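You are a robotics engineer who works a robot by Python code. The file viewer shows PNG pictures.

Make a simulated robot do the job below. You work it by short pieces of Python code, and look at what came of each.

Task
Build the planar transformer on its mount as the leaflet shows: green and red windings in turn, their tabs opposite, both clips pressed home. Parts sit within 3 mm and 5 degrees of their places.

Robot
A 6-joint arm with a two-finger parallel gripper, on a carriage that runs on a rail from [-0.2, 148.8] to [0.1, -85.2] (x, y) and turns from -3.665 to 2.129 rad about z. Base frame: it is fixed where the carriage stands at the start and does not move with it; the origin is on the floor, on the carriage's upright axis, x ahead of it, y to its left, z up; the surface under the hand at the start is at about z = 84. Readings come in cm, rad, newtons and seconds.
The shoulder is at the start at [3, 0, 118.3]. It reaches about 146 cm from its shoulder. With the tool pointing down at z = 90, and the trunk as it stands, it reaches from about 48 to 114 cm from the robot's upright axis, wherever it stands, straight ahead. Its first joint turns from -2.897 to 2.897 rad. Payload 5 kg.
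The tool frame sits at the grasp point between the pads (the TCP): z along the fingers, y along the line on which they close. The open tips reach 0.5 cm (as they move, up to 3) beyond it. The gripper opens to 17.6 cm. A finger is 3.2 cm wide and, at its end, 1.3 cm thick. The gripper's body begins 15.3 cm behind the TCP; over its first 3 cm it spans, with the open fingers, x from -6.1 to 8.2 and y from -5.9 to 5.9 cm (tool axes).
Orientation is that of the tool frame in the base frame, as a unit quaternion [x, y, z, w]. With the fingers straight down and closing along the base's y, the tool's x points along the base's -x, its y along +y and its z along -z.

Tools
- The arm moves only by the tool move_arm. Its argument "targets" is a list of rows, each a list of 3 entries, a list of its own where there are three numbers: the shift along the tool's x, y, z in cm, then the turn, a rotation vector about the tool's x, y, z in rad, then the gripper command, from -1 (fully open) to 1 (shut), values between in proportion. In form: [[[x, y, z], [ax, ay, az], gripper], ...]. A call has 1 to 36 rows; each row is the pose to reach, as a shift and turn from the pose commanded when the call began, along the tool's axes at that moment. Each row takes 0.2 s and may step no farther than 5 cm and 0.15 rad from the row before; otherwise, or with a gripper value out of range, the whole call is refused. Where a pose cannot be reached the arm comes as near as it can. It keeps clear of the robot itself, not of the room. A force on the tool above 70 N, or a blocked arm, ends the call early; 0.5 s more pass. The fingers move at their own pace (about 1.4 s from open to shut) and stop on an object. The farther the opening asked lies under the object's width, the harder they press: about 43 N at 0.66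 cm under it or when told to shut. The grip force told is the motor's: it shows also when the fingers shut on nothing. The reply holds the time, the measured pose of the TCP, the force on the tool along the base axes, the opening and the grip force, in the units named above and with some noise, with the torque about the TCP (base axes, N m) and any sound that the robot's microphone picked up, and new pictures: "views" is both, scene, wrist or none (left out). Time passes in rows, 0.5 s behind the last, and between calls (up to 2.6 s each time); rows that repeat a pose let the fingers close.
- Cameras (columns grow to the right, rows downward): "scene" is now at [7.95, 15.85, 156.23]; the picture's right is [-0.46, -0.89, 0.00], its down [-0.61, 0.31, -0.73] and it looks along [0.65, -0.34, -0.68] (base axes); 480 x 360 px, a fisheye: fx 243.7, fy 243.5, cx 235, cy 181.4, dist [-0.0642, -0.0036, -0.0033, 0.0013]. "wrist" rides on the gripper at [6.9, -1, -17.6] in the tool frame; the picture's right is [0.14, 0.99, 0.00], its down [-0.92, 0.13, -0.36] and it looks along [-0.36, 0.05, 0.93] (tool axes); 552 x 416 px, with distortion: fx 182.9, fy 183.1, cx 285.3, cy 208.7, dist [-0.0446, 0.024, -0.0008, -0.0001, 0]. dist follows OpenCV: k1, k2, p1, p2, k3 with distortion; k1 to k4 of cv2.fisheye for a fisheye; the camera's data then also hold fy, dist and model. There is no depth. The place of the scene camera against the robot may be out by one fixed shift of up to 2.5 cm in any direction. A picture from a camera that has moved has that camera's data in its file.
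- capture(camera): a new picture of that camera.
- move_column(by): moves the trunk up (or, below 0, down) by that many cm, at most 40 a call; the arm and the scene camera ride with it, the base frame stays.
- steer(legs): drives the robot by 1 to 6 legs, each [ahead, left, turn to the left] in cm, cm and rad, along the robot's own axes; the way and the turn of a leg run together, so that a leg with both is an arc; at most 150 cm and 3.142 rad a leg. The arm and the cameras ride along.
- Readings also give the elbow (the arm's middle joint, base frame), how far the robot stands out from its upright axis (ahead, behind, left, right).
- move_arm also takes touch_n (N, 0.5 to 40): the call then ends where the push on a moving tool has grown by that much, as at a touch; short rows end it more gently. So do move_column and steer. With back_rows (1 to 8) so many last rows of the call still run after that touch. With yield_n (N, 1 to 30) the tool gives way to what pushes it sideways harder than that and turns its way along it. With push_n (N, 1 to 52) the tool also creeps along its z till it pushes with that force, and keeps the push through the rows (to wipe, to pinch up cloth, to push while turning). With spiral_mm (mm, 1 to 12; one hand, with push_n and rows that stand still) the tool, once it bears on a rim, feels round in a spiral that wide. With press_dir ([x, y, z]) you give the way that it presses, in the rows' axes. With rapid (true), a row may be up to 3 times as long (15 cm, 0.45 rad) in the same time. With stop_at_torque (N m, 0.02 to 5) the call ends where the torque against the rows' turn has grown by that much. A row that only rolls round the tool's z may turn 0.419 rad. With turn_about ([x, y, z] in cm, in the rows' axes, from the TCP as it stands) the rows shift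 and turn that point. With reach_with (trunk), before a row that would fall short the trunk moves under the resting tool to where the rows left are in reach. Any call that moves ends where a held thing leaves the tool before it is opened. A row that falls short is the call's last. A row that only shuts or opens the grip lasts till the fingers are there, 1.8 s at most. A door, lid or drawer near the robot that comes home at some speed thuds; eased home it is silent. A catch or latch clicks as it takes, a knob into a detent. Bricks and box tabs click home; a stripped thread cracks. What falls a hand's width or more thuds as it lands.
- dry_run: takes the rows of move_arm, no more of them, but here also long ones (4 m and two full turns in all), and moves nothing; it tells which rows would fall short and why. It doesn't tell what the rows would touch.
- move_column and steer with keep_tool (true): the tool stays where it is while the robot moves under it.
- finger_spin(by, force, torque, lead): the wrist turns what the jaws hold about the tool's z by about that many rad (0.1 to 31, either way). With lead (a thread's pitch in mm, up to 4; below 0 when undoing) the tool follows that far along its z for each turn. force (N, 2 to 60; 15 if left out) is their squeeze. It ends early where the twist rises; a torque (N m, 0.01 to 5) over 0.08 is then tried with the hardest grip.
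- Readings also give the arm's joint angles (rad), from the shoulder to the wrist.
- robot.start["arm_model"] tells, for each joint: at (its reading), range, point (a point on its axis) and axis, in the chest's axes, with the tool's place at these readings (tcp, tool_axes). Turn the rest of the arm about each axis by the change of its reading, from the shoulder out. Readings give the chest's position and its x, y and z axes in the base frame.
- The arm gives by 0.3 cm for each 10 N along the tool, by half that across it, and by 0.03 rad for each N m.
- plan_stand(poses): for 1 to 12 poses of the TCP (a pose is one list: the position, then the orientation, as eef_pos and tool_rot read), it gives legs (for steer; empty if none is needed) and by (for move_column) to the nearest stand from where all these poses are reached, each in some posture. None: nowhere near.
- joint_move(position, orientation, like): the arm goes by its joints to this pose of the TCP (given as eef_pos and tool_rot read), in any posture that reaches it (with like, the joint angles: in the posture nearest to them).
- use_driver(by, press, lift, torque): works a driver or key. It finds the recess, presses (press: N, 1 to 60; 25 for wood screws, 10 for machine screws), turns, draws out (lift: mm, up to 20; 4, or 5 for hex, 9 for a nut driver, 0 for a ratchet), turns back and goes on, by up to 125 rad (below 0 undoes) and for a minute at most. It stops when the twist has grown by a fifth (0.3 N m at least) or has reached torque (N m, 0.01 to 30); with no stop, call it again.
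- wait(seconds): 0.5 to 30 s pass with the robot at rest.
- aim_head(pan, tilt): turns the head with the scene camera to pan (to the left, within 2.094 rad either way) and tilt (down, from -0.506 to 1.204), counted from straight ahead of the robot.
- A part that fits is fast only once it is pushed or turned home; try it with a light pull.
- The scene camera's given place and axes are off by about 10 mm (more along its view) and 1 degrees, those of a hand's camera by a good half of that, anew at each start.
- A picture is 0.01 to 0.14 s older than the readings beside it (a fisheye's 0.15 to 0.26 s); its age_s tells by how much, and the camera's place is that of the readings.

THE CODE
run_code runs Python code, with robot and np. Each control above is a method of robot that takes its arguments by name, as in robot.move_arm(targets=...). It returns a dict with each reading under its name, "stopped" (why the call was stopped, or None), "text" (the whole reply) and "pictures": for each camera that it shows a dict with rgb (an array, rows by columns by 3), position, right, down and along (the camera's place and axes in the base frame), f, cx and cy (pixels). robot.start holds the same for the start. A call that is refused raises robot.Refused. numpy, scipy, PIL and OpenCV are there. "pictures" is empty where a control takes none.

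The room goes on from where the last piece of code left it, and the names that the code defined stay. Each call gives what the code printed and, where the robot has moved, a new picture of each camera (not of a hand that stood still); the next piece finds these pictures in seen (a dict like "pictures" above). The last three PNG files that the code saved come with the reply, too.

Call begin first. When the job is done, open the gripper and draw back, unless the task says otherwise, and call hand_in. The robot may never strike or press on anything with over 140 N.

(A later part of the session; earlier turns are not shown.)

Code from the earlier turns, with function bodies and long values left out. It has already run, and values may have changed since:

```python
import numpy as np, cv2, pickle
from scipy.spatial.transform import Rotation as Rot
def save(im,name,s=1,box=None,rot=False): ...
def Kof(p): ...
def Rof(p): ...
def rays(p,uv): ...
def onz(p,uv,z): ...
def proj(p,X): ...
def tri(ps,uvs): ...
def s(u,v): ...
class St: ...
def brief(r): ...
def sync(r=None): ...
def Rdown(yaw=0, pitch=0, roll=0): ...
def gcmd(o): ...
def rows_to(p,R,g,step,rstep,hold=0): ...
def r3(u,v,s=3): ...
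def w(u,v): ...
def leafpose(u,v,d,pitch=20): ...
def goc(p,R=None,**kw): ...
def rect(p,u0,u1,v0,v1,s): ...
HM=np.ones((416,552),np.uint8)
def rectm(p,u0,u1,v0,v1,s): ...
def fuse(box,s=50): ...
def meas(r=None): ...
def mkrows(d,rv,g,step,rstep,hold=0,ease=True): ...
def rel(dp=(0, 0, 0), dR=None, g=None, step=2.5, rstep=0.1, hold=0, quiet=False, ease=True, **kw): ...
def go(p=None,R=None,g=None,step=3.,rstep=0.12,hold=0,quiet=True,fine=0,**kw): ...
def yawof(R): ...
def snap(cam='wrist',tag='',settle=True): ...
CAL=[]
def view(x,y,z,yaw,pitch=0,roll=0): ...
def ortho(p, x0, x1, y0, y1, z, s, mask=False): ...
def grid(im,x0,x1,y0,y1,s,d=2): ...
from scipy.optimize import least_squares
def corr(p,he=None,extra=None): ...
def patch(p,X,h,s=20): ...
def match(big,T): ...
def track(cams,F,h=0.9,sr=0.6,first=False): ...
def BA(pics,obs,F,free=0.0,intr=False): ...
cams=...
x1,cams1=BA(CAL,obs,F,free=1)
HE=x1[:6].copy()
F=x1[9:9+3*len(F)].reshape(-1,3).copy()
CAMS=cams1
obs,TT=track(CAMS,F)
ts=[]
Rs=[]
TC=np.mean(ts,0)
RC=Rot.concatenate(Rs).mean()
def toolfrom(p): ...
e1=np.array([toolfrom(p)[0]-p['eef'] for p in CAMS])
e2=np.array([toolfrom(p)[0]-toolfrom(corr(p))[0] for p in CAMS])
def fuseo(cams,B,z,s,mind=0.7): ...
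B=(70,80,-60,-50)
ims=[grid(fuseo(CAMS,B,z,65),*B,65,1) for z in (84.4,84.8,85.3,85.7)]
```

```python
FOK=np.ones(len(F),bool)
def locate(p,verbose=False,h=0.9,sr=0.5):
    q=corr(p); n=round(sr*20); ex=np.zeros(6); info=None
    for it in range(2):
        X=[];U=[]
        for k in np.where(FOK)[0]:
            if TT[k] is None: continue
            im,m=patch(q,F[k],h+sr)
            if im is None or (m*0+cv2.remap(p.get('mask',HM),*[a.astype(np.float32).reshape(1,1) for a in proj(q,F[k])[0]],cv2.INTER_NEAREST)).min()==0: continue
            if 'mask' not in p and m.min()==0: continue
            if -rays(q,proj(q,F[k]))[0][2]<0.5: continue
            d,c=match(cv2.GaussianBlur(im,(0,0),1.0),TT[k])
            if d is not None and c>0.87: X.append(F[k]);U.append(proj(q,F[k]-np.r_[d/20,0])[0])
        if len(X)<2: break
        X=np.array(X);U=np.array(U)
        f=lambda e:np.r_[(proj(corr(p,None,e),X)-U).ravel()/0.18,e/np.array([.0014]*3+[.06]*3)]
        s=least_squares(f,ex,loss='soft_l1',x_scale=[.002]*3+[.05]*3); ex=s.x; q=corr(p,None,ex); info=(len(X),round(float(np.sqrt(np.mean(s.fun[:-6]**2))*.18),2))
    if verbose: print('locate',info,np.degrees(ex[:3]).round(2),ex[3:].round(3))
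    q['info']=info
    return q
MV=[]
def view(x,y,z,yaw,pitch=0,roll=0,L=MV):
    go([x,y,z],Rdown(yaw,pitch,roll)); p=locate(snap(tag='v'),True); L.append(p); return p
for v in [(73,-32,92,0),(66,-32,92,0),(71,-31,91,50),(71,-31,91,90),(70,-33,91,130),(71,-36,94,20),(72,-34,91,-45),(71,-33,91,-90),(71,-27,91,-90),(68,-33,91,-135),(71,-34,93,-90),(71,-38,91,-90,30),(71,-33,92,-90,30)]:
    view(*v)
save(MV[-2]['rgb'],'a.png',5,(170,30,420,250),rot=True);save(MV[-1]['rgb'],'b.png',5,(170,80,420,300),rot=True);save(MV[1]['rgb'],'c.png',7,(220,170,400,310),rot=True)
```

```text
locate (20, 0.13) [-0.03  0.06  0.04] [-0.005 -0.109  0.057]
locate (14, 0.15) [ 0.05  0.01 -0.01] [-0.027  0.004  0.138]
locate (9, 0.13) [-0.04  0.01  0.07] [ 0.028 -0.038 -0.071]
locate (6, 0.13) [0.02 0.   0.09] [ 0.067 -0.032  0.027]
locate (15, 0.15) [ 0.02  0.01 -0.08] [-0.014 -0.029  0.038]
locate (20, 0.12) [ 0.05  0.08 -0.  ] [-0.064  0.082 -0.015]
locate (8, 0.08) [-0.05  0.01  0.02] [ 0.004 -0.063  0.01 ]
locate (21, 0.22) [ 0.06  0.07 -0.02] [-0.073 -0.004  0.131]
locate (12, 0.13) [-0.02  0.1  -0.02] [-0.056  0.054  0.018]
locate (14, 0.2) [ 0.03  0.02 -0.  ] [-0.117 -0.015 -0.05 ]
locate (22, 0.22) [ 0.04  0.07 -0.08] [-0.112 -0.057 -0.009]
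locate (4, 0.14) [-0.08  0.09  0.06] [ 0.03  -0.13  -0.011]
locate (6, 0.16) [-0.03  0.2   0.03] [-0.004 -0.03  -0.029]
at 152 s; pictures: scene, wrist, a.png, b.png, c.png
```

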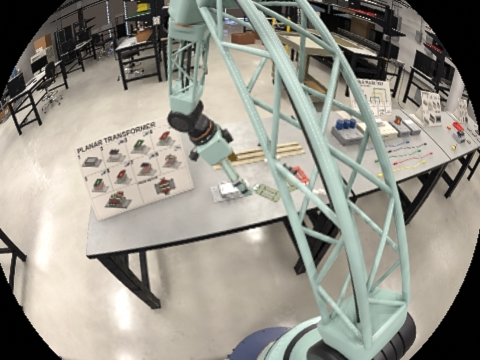

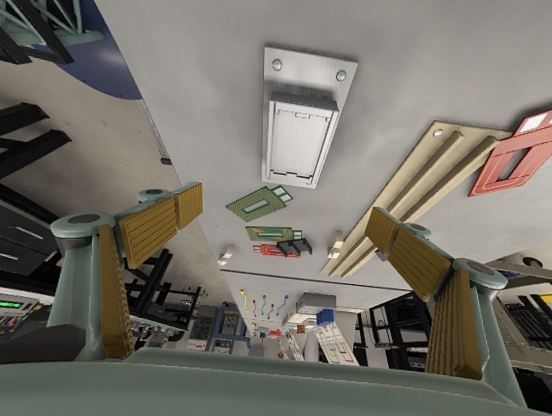

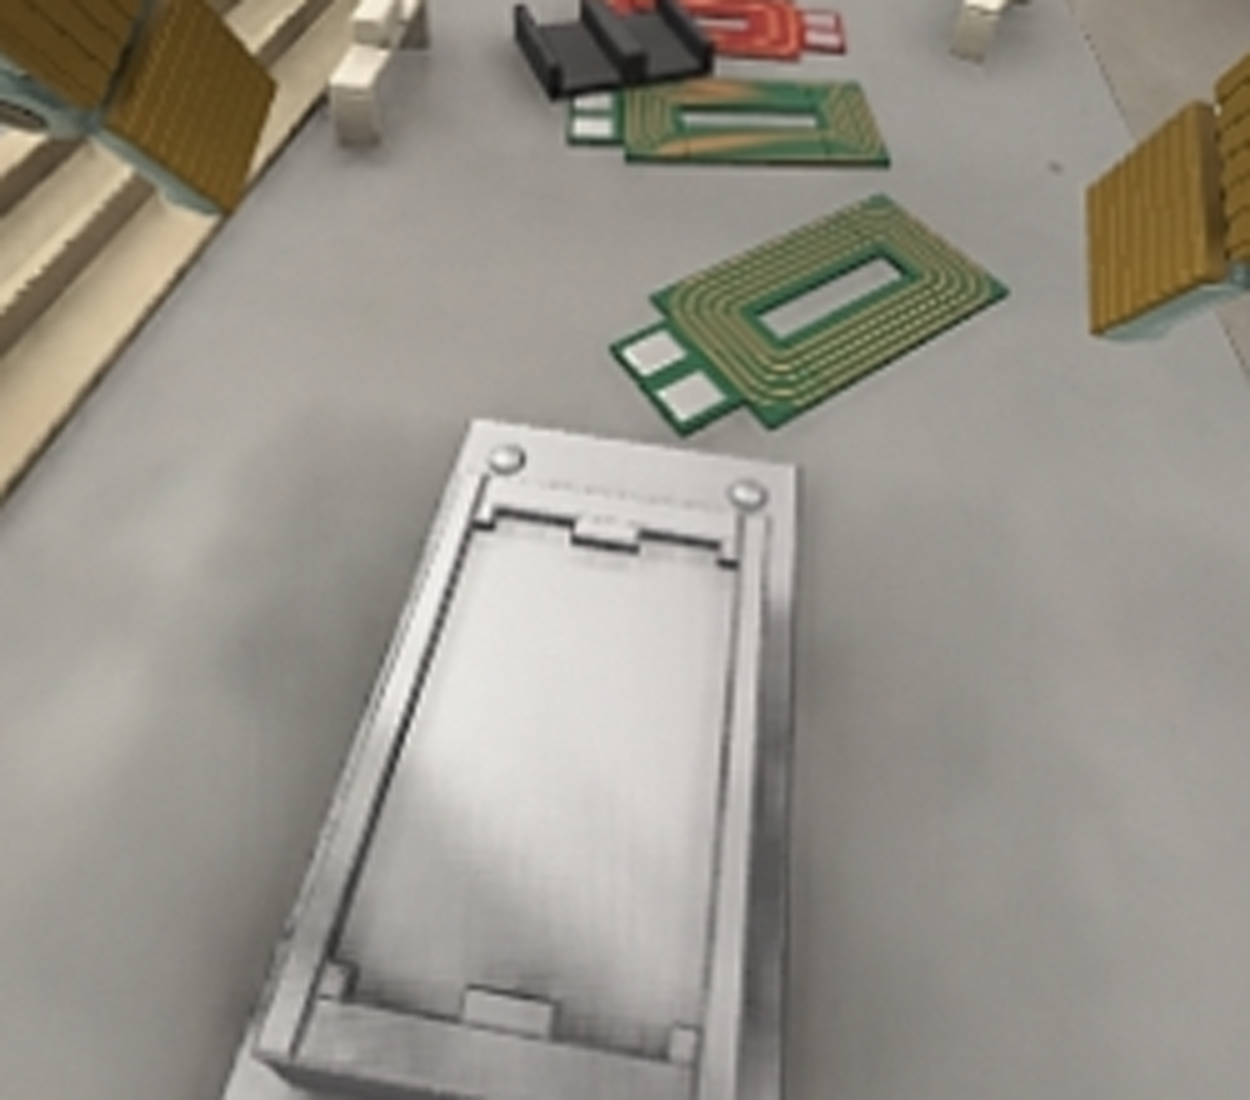

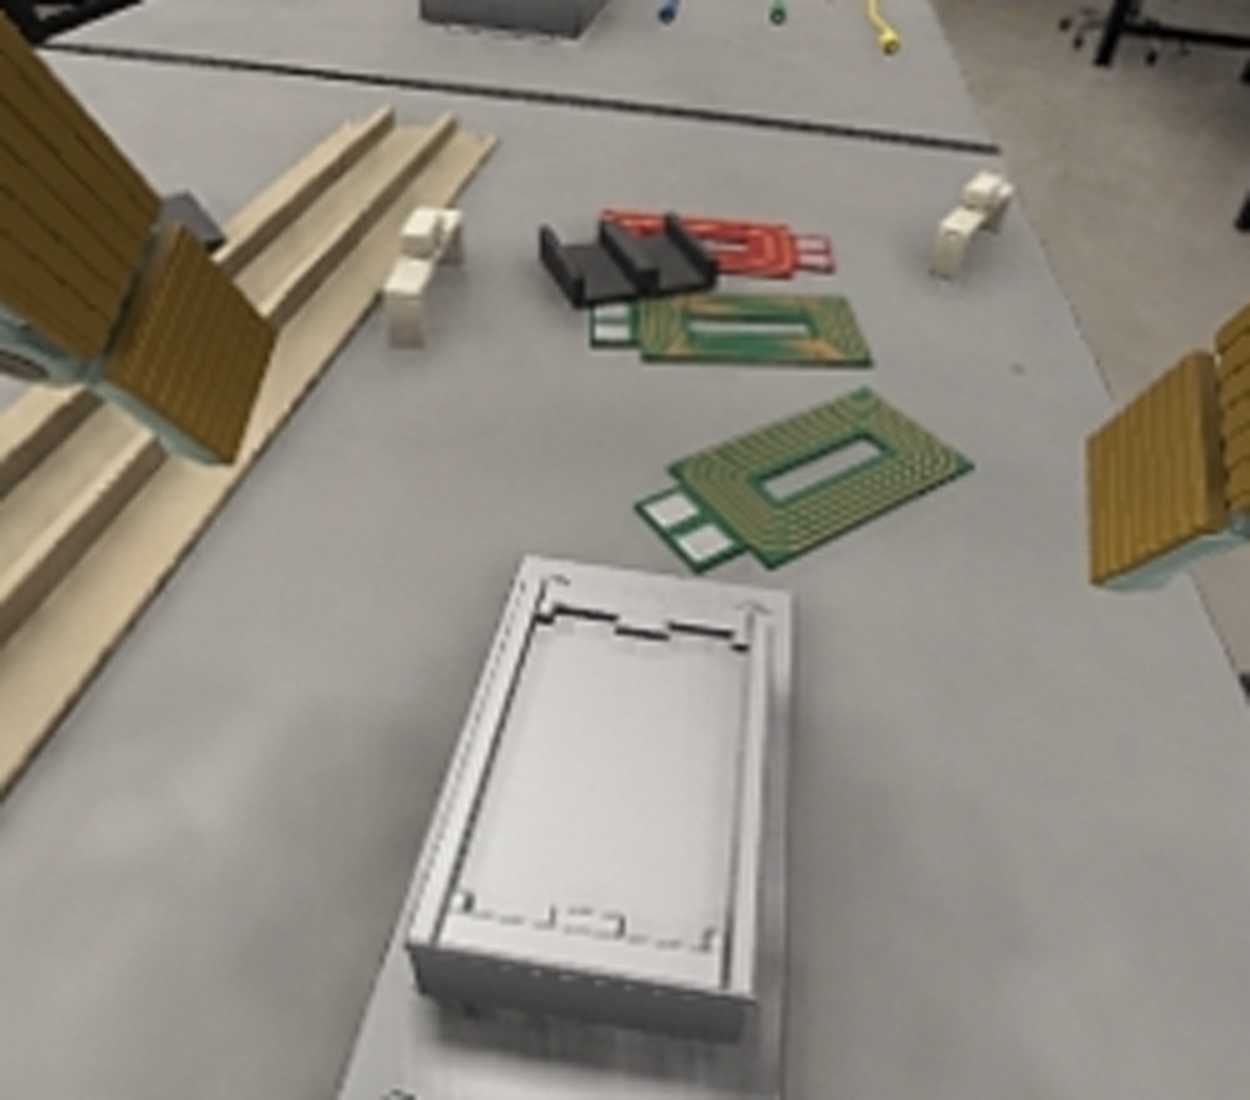

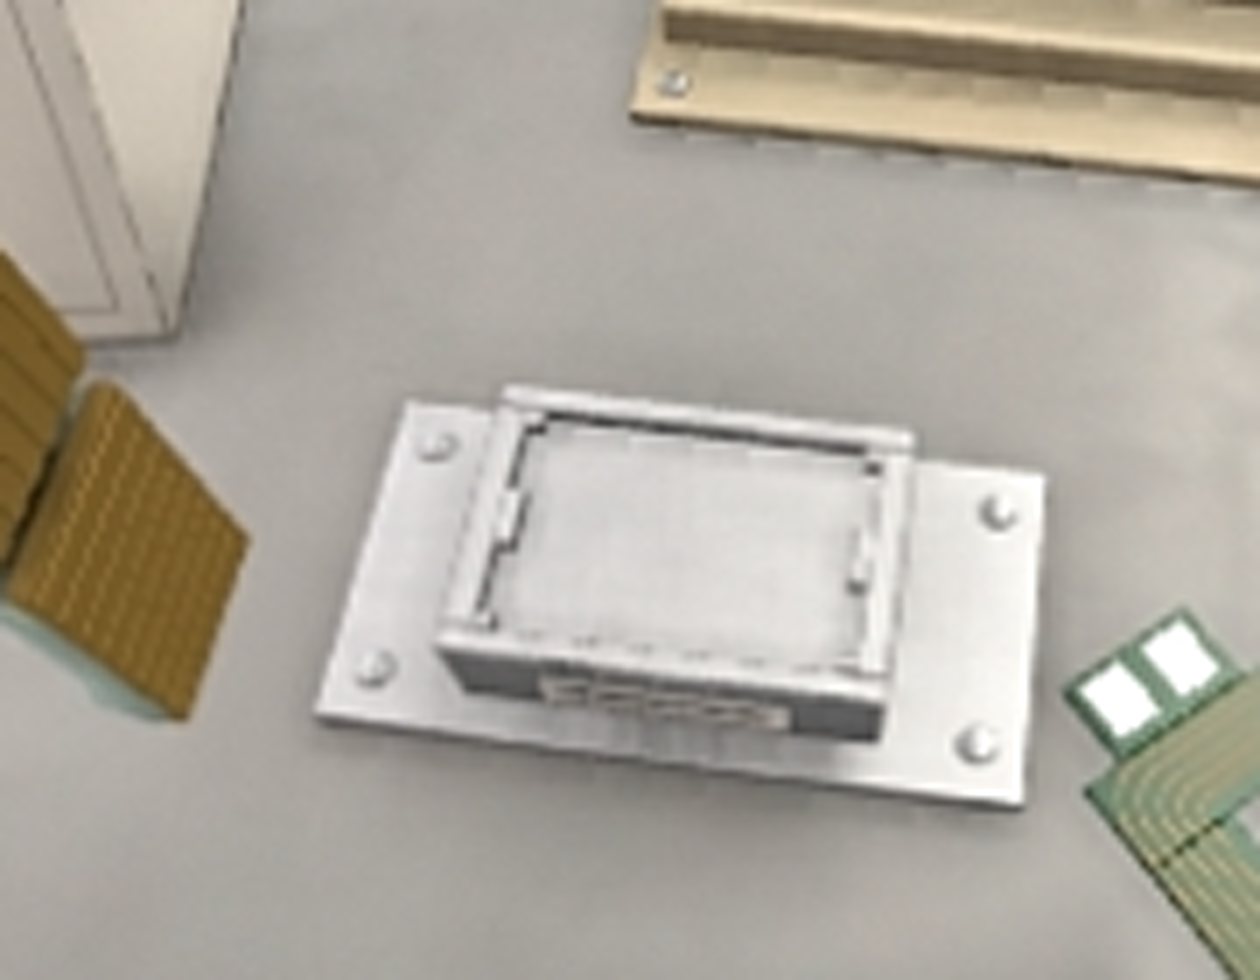

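```python
go([72,-42,100],Rdown(-90)); go([74,-44,100],Rdown(0)); pn=locate(snap(),True)
B=(58,80,-50,-20)
ims=[ortho(p,*B,84.2,16) for p in [CAMS[22],CAMS[23],MV[0],MV[1],MV[2],MV[5]]]
save(np.vstack([np.hstack(ims[:3]),np.hstack(ims[3:])]),'a.png')
B=(52,102,-72,-18)
save(grid(ortho(pn,*B,84.2,28),*B,28),'b.png')
```

```text
locate (20, 0.08) [-0.01  0.06 -0.06] [-0.018  0.042  0.012]
at 158 s; pictures: scene, wrist, a.png, b.png
```

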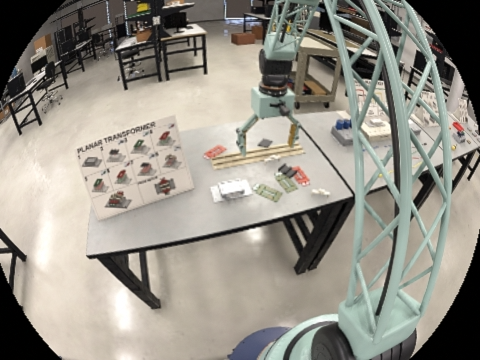

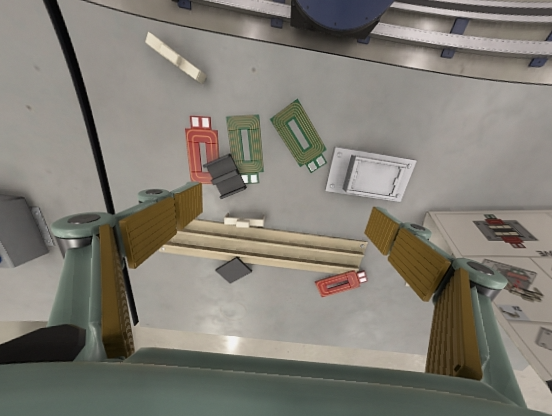

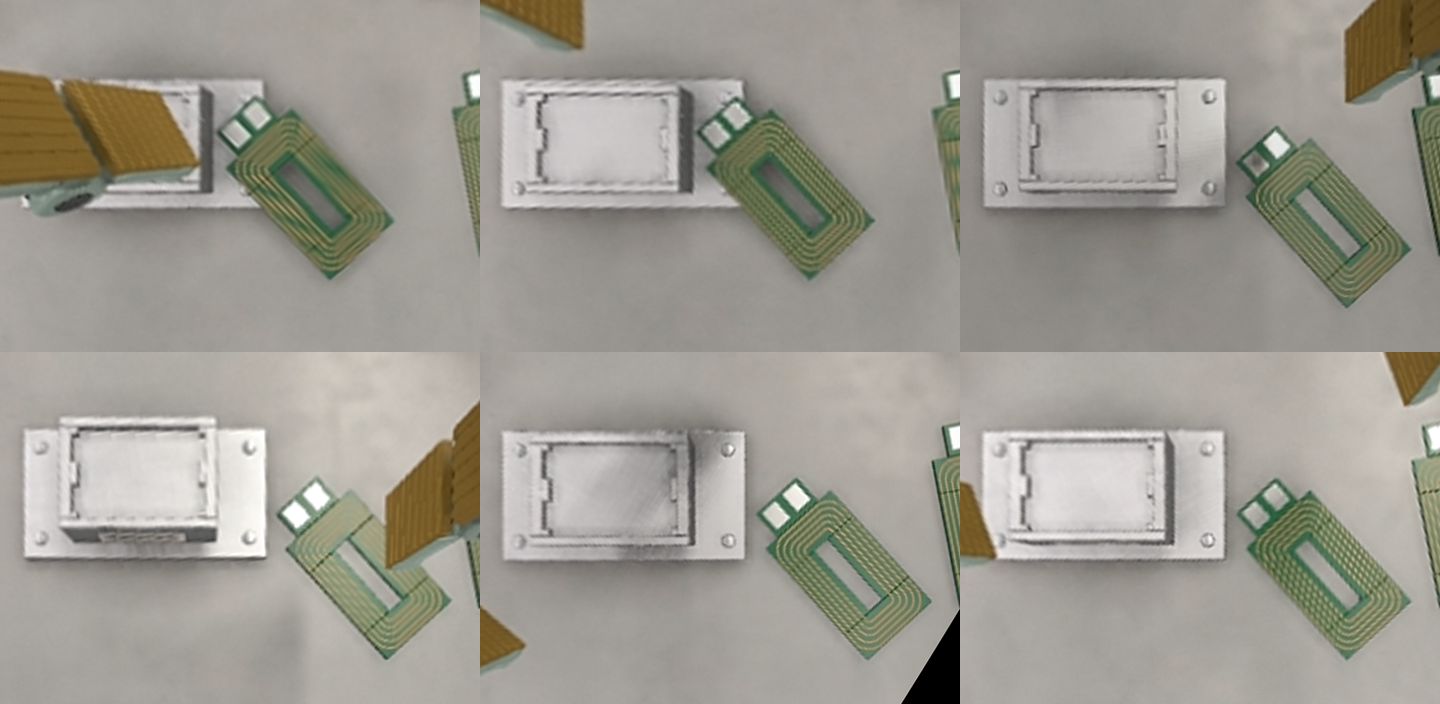

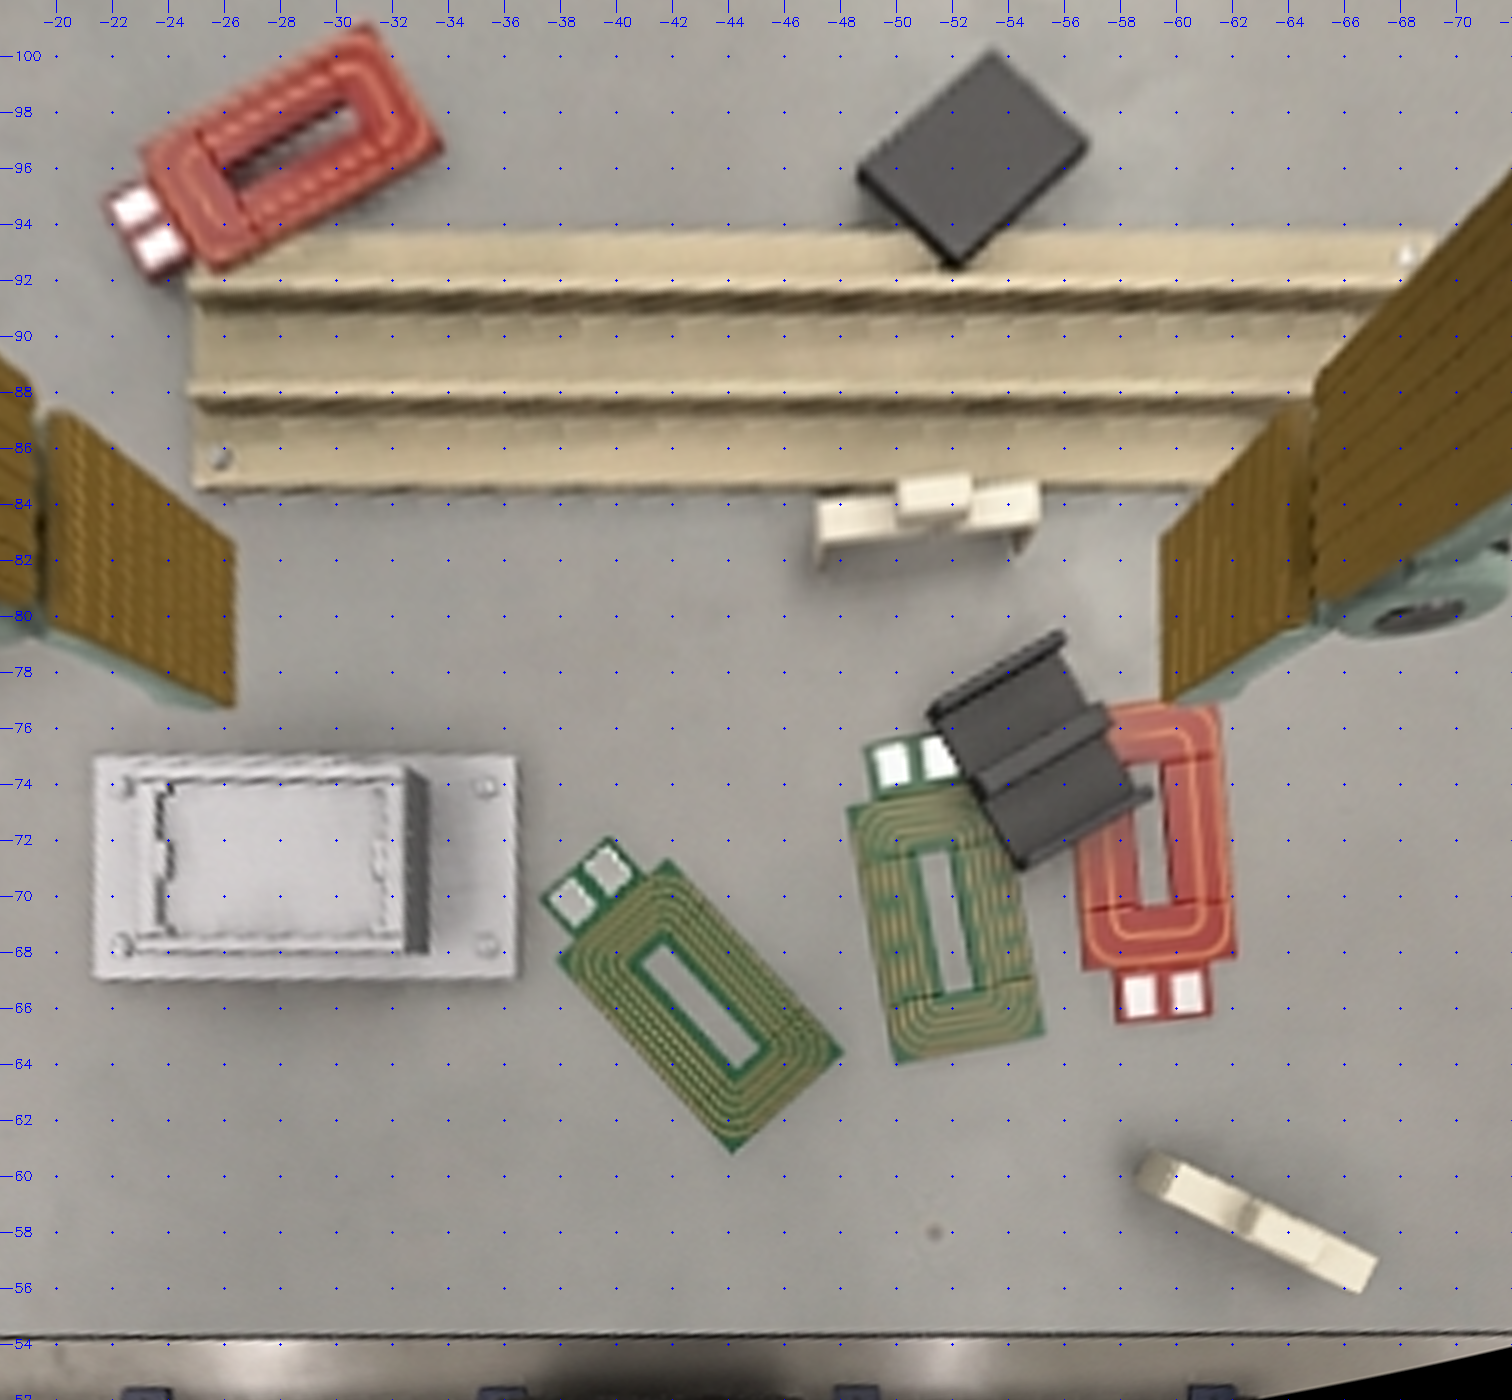

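```python
FOK[:7]=False
B=(66.5,75.5,-34.5,-23)
def fuseo(cams,B,z,s,mind=0.7,pw=2,sh=0.8):
    acc=0;ws=0
    for p in cams:
        c=np.array([(B[0]+B[1])/2,(B[2]+B[3])/2,z]); d=c-p['position']; L=np.linalg.norm(d)
        if -d[2]/L<mind or d@p['along']/L<0.55: continue
        im,m=ortho(p,*B,z,s,True); wv=m*(1/(d@p['along']))**pw; acc=acc+im*wv[...,None]; ws=ws+wv
    o=acc/(ws[...,None]+1e-15); return np.clip(o+sh*(o-cv2.GaussianBlur(o,(0,0),s/10)),0,255).astype(np.uint8)
ims=[grid(fuseo(MV[:11],B,z,65,0.8),*B,65,1) for z in (86.5,86.8,87.0,87.2)]
save(np.vstack([np.hstack(ims[:2]),np.hstack(ims[2:])]),'a.png')
B=(66,76,-37.5,-20.5)
save(grid(fuseo(MV[:11],B,84.55,80,0.8),*B,80,1),'b.png')
B=(59,74,-50,-36)
save(grid(fuseo(MV[:11]+[pn],B,84.2,80,0.8),*B,80,1),'c.png')
```

```text
at 158 s; pictures: a.png, b.png, c.png
```

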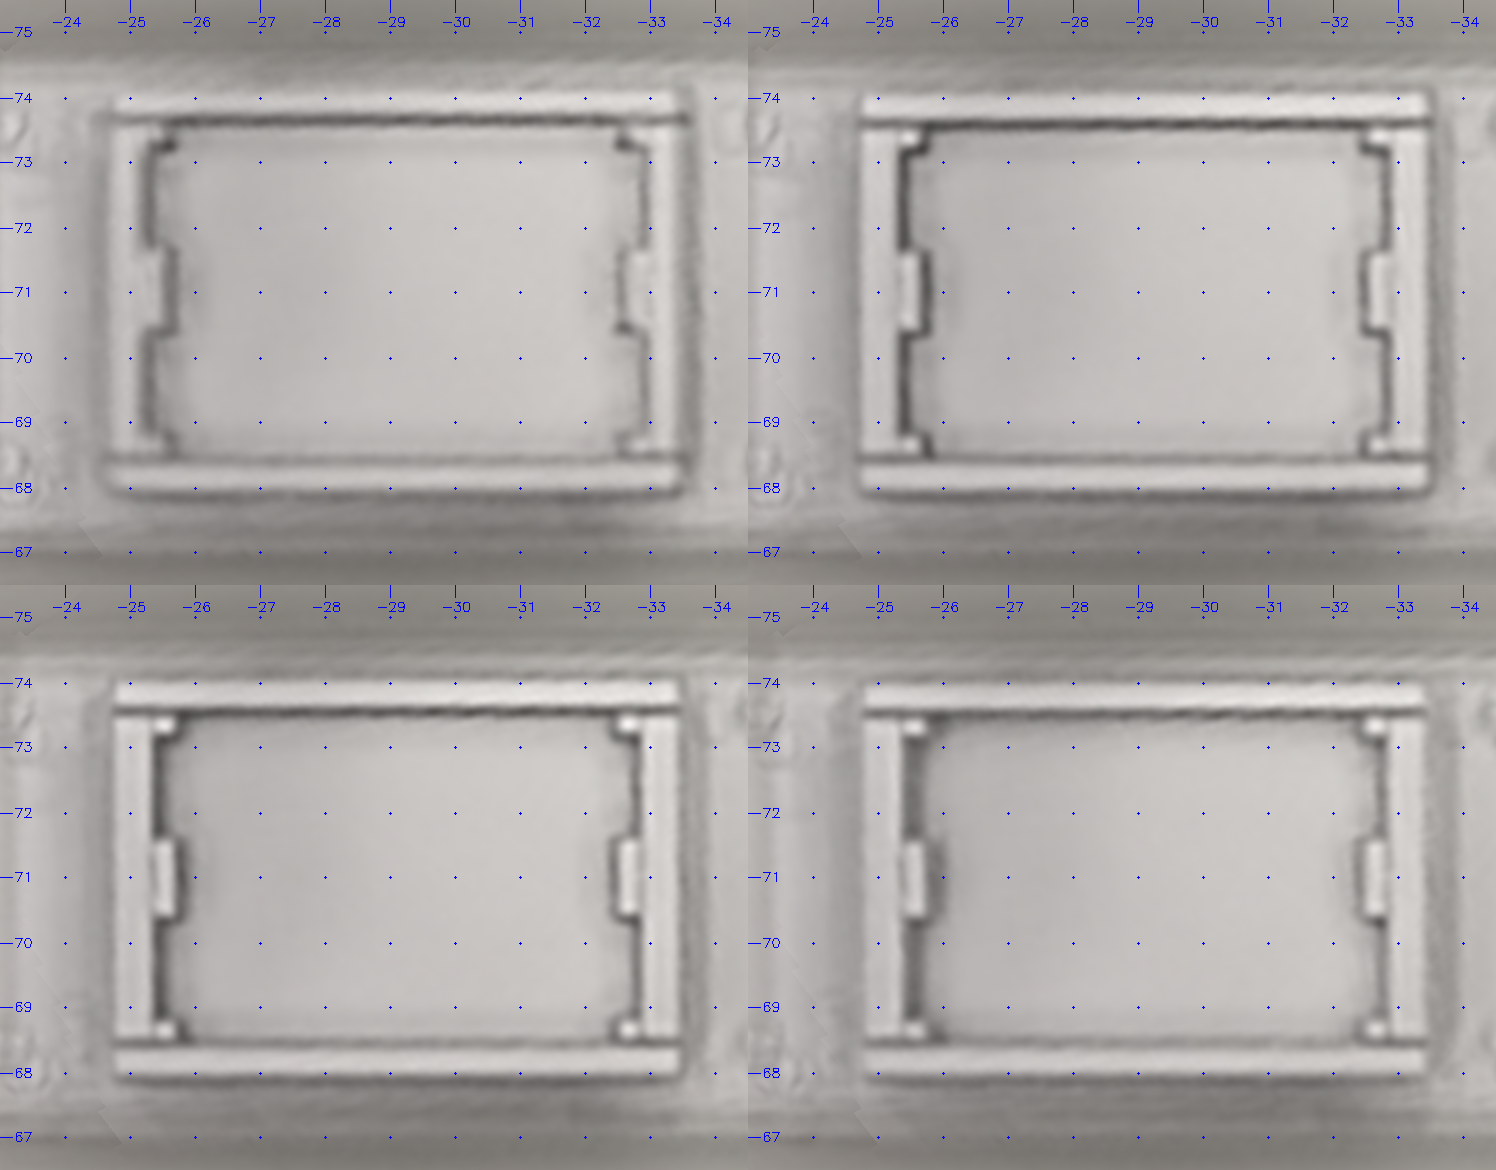

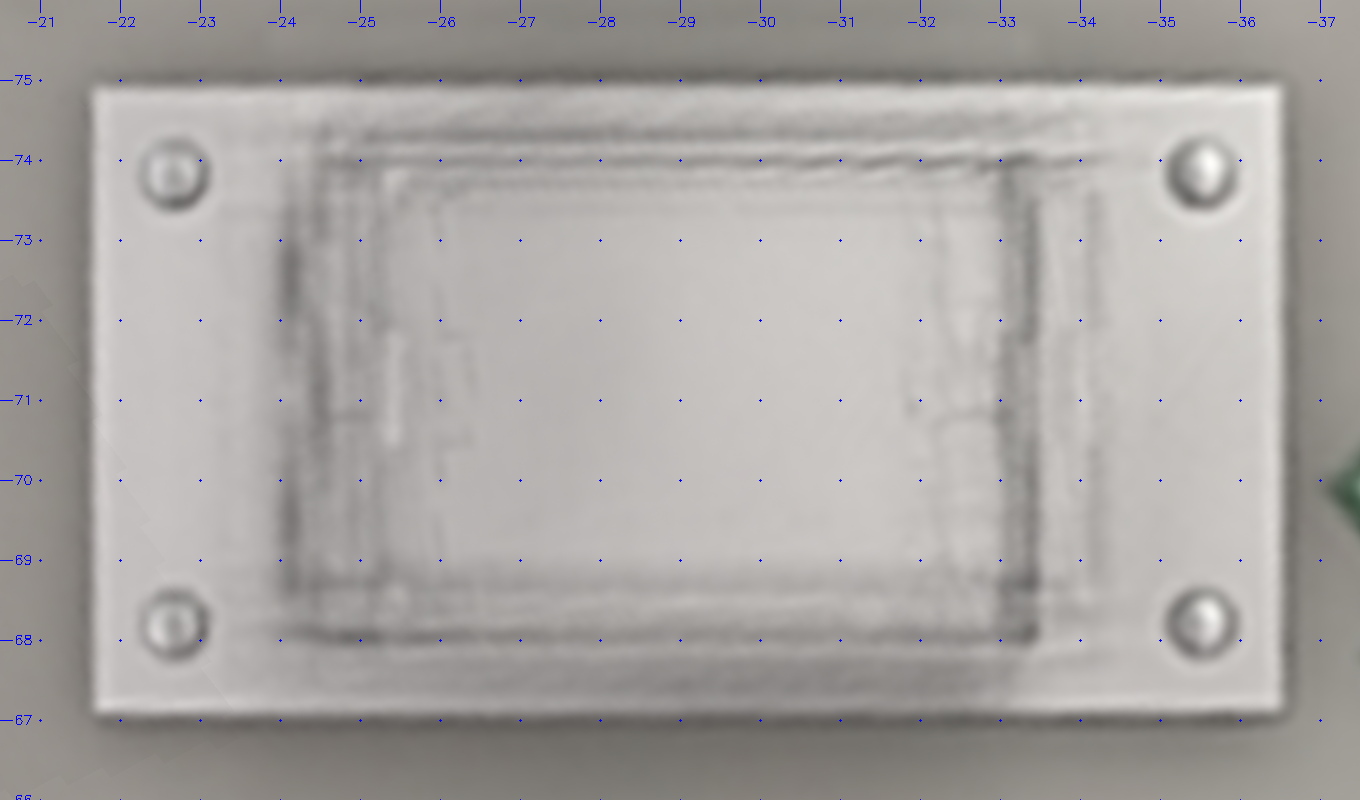

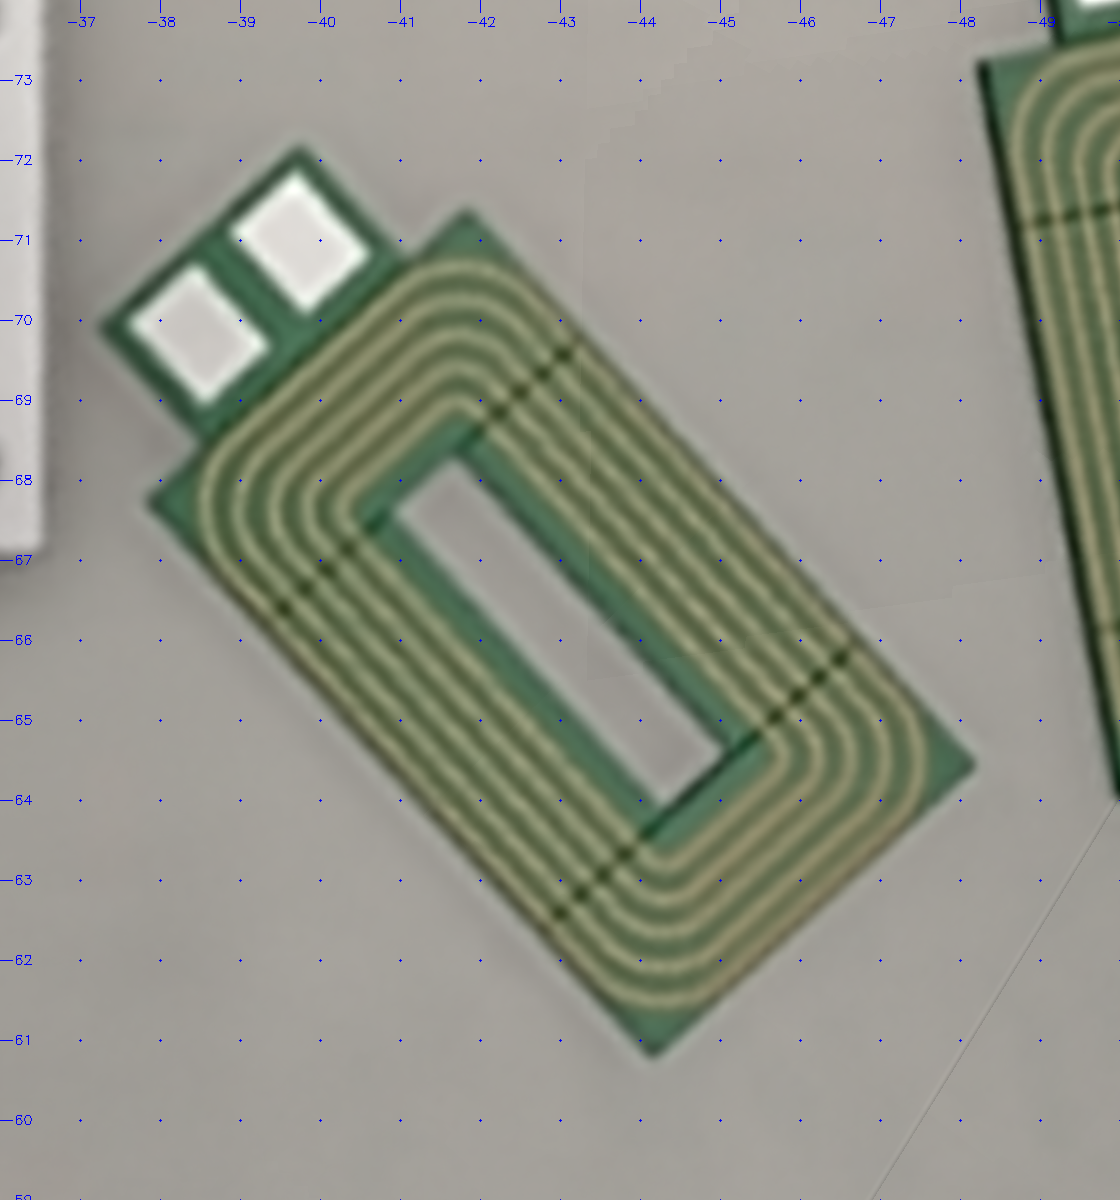

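```python
EV=[]
for v in [(78,-53,91,0),(72,-53,91,0),(84,-52,92,0),(78,-54,91,50),(77,-54,91,110),(76,-52,91,150),(80,-50,92,60),(77,-54,91,-40),(77,-56,91,-100),(76,-53,91,-140),(78,-51,92,-60),(86,-51,91,0,20),(80,-52,92,0,12),(64,-60,92,0),(62,-61,92,-30),(60,-62,92,60),(60,-62,92,120),(60,-60,92,150),(60,-62,92,-60),(60,-62,92,-120)][:11]:
    view(*v,L=EV)
go([80,-52,96],Rdown(0))
for v in [(88,-51,91,0,25),(83,-51,92,0,20)]: view(*v,L=EV)
def crop(p,X,h=40,s=8):
    u,v=proj(p,X)[0]; M=np.array([[-s,0,s*(u+h)],[0,-s,s*(v+h)]],float)
    return cv2.warpAffine(p['rgb'],M,(2*h*s,2*h*s),flags=cv2.INTER_CUBIC)
def tile(ims,n):
    ims=list(ims)+[np.zeros_like(ims[0])]*((-len(ims))%n)
    return np.vstack([np.hstack(ims[i:i+n]) for i in range(0,len(ims),n)])
save(tile([crop(EV[i],[82.4,-51,85.5],50,5) for i in (1,3,5,9,11,12)],3),'a.png')
save(tile([crop(EV[i],[75,-54.8,85],50,5) for i in (1,3,5,8,11,12)],3),'b.png')
```

```text
locate (17, 0.07) [ 0.01 -0.08 -0.  ] [ 0.029 -0.029  0.019]
locate (18, 0.15) [ 0.    0.02 -0.03] [ 0.025  0.02  -0.093]
locate (14, 0.18) [-0.02  0.01 -0.03] [-0.091 -0.048 -0.034]
locate (18, 0.18) [0.01 0.04 0.01] [-0.012 -0.01  -0.141]
locate (15, 0.24) [ 0.01 -0.08 -0.02] [0.006 0.124 0.047]
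locate (12, 0.28) [ 0.1  -0.09  0.02] [-0.138 -0.039  0.06 ]
locate (22, 0.18) [-0.03 -0.05  0.01] [-0.014  0.131  0.041]
locate (17, 0.08) [-0.    0.06  0.05] [-0.074  0.089  0.105]
locate (12, 0.15) [ 0.    0.09 -0.09] [ 0.043  0.071 -0.031]
locate (16, 0.18) [-0.08  0.02 -0.05] [-0.01   0.058 -0.084]
locate (15, 0.16) [-0.01 -0.04 -0.01] [-0.032  0.064  0.042]
locate (6, 0.14) [ 0.04 -0.03 -0.06] [ 0.017  0.056 -0.082]
locate (9, 0.17) [-0.02 -0.04 -0.  ] [-0.071  0.02  -0.002]
at 197 s; pictures: scene, wrist, a.png, b.png
```

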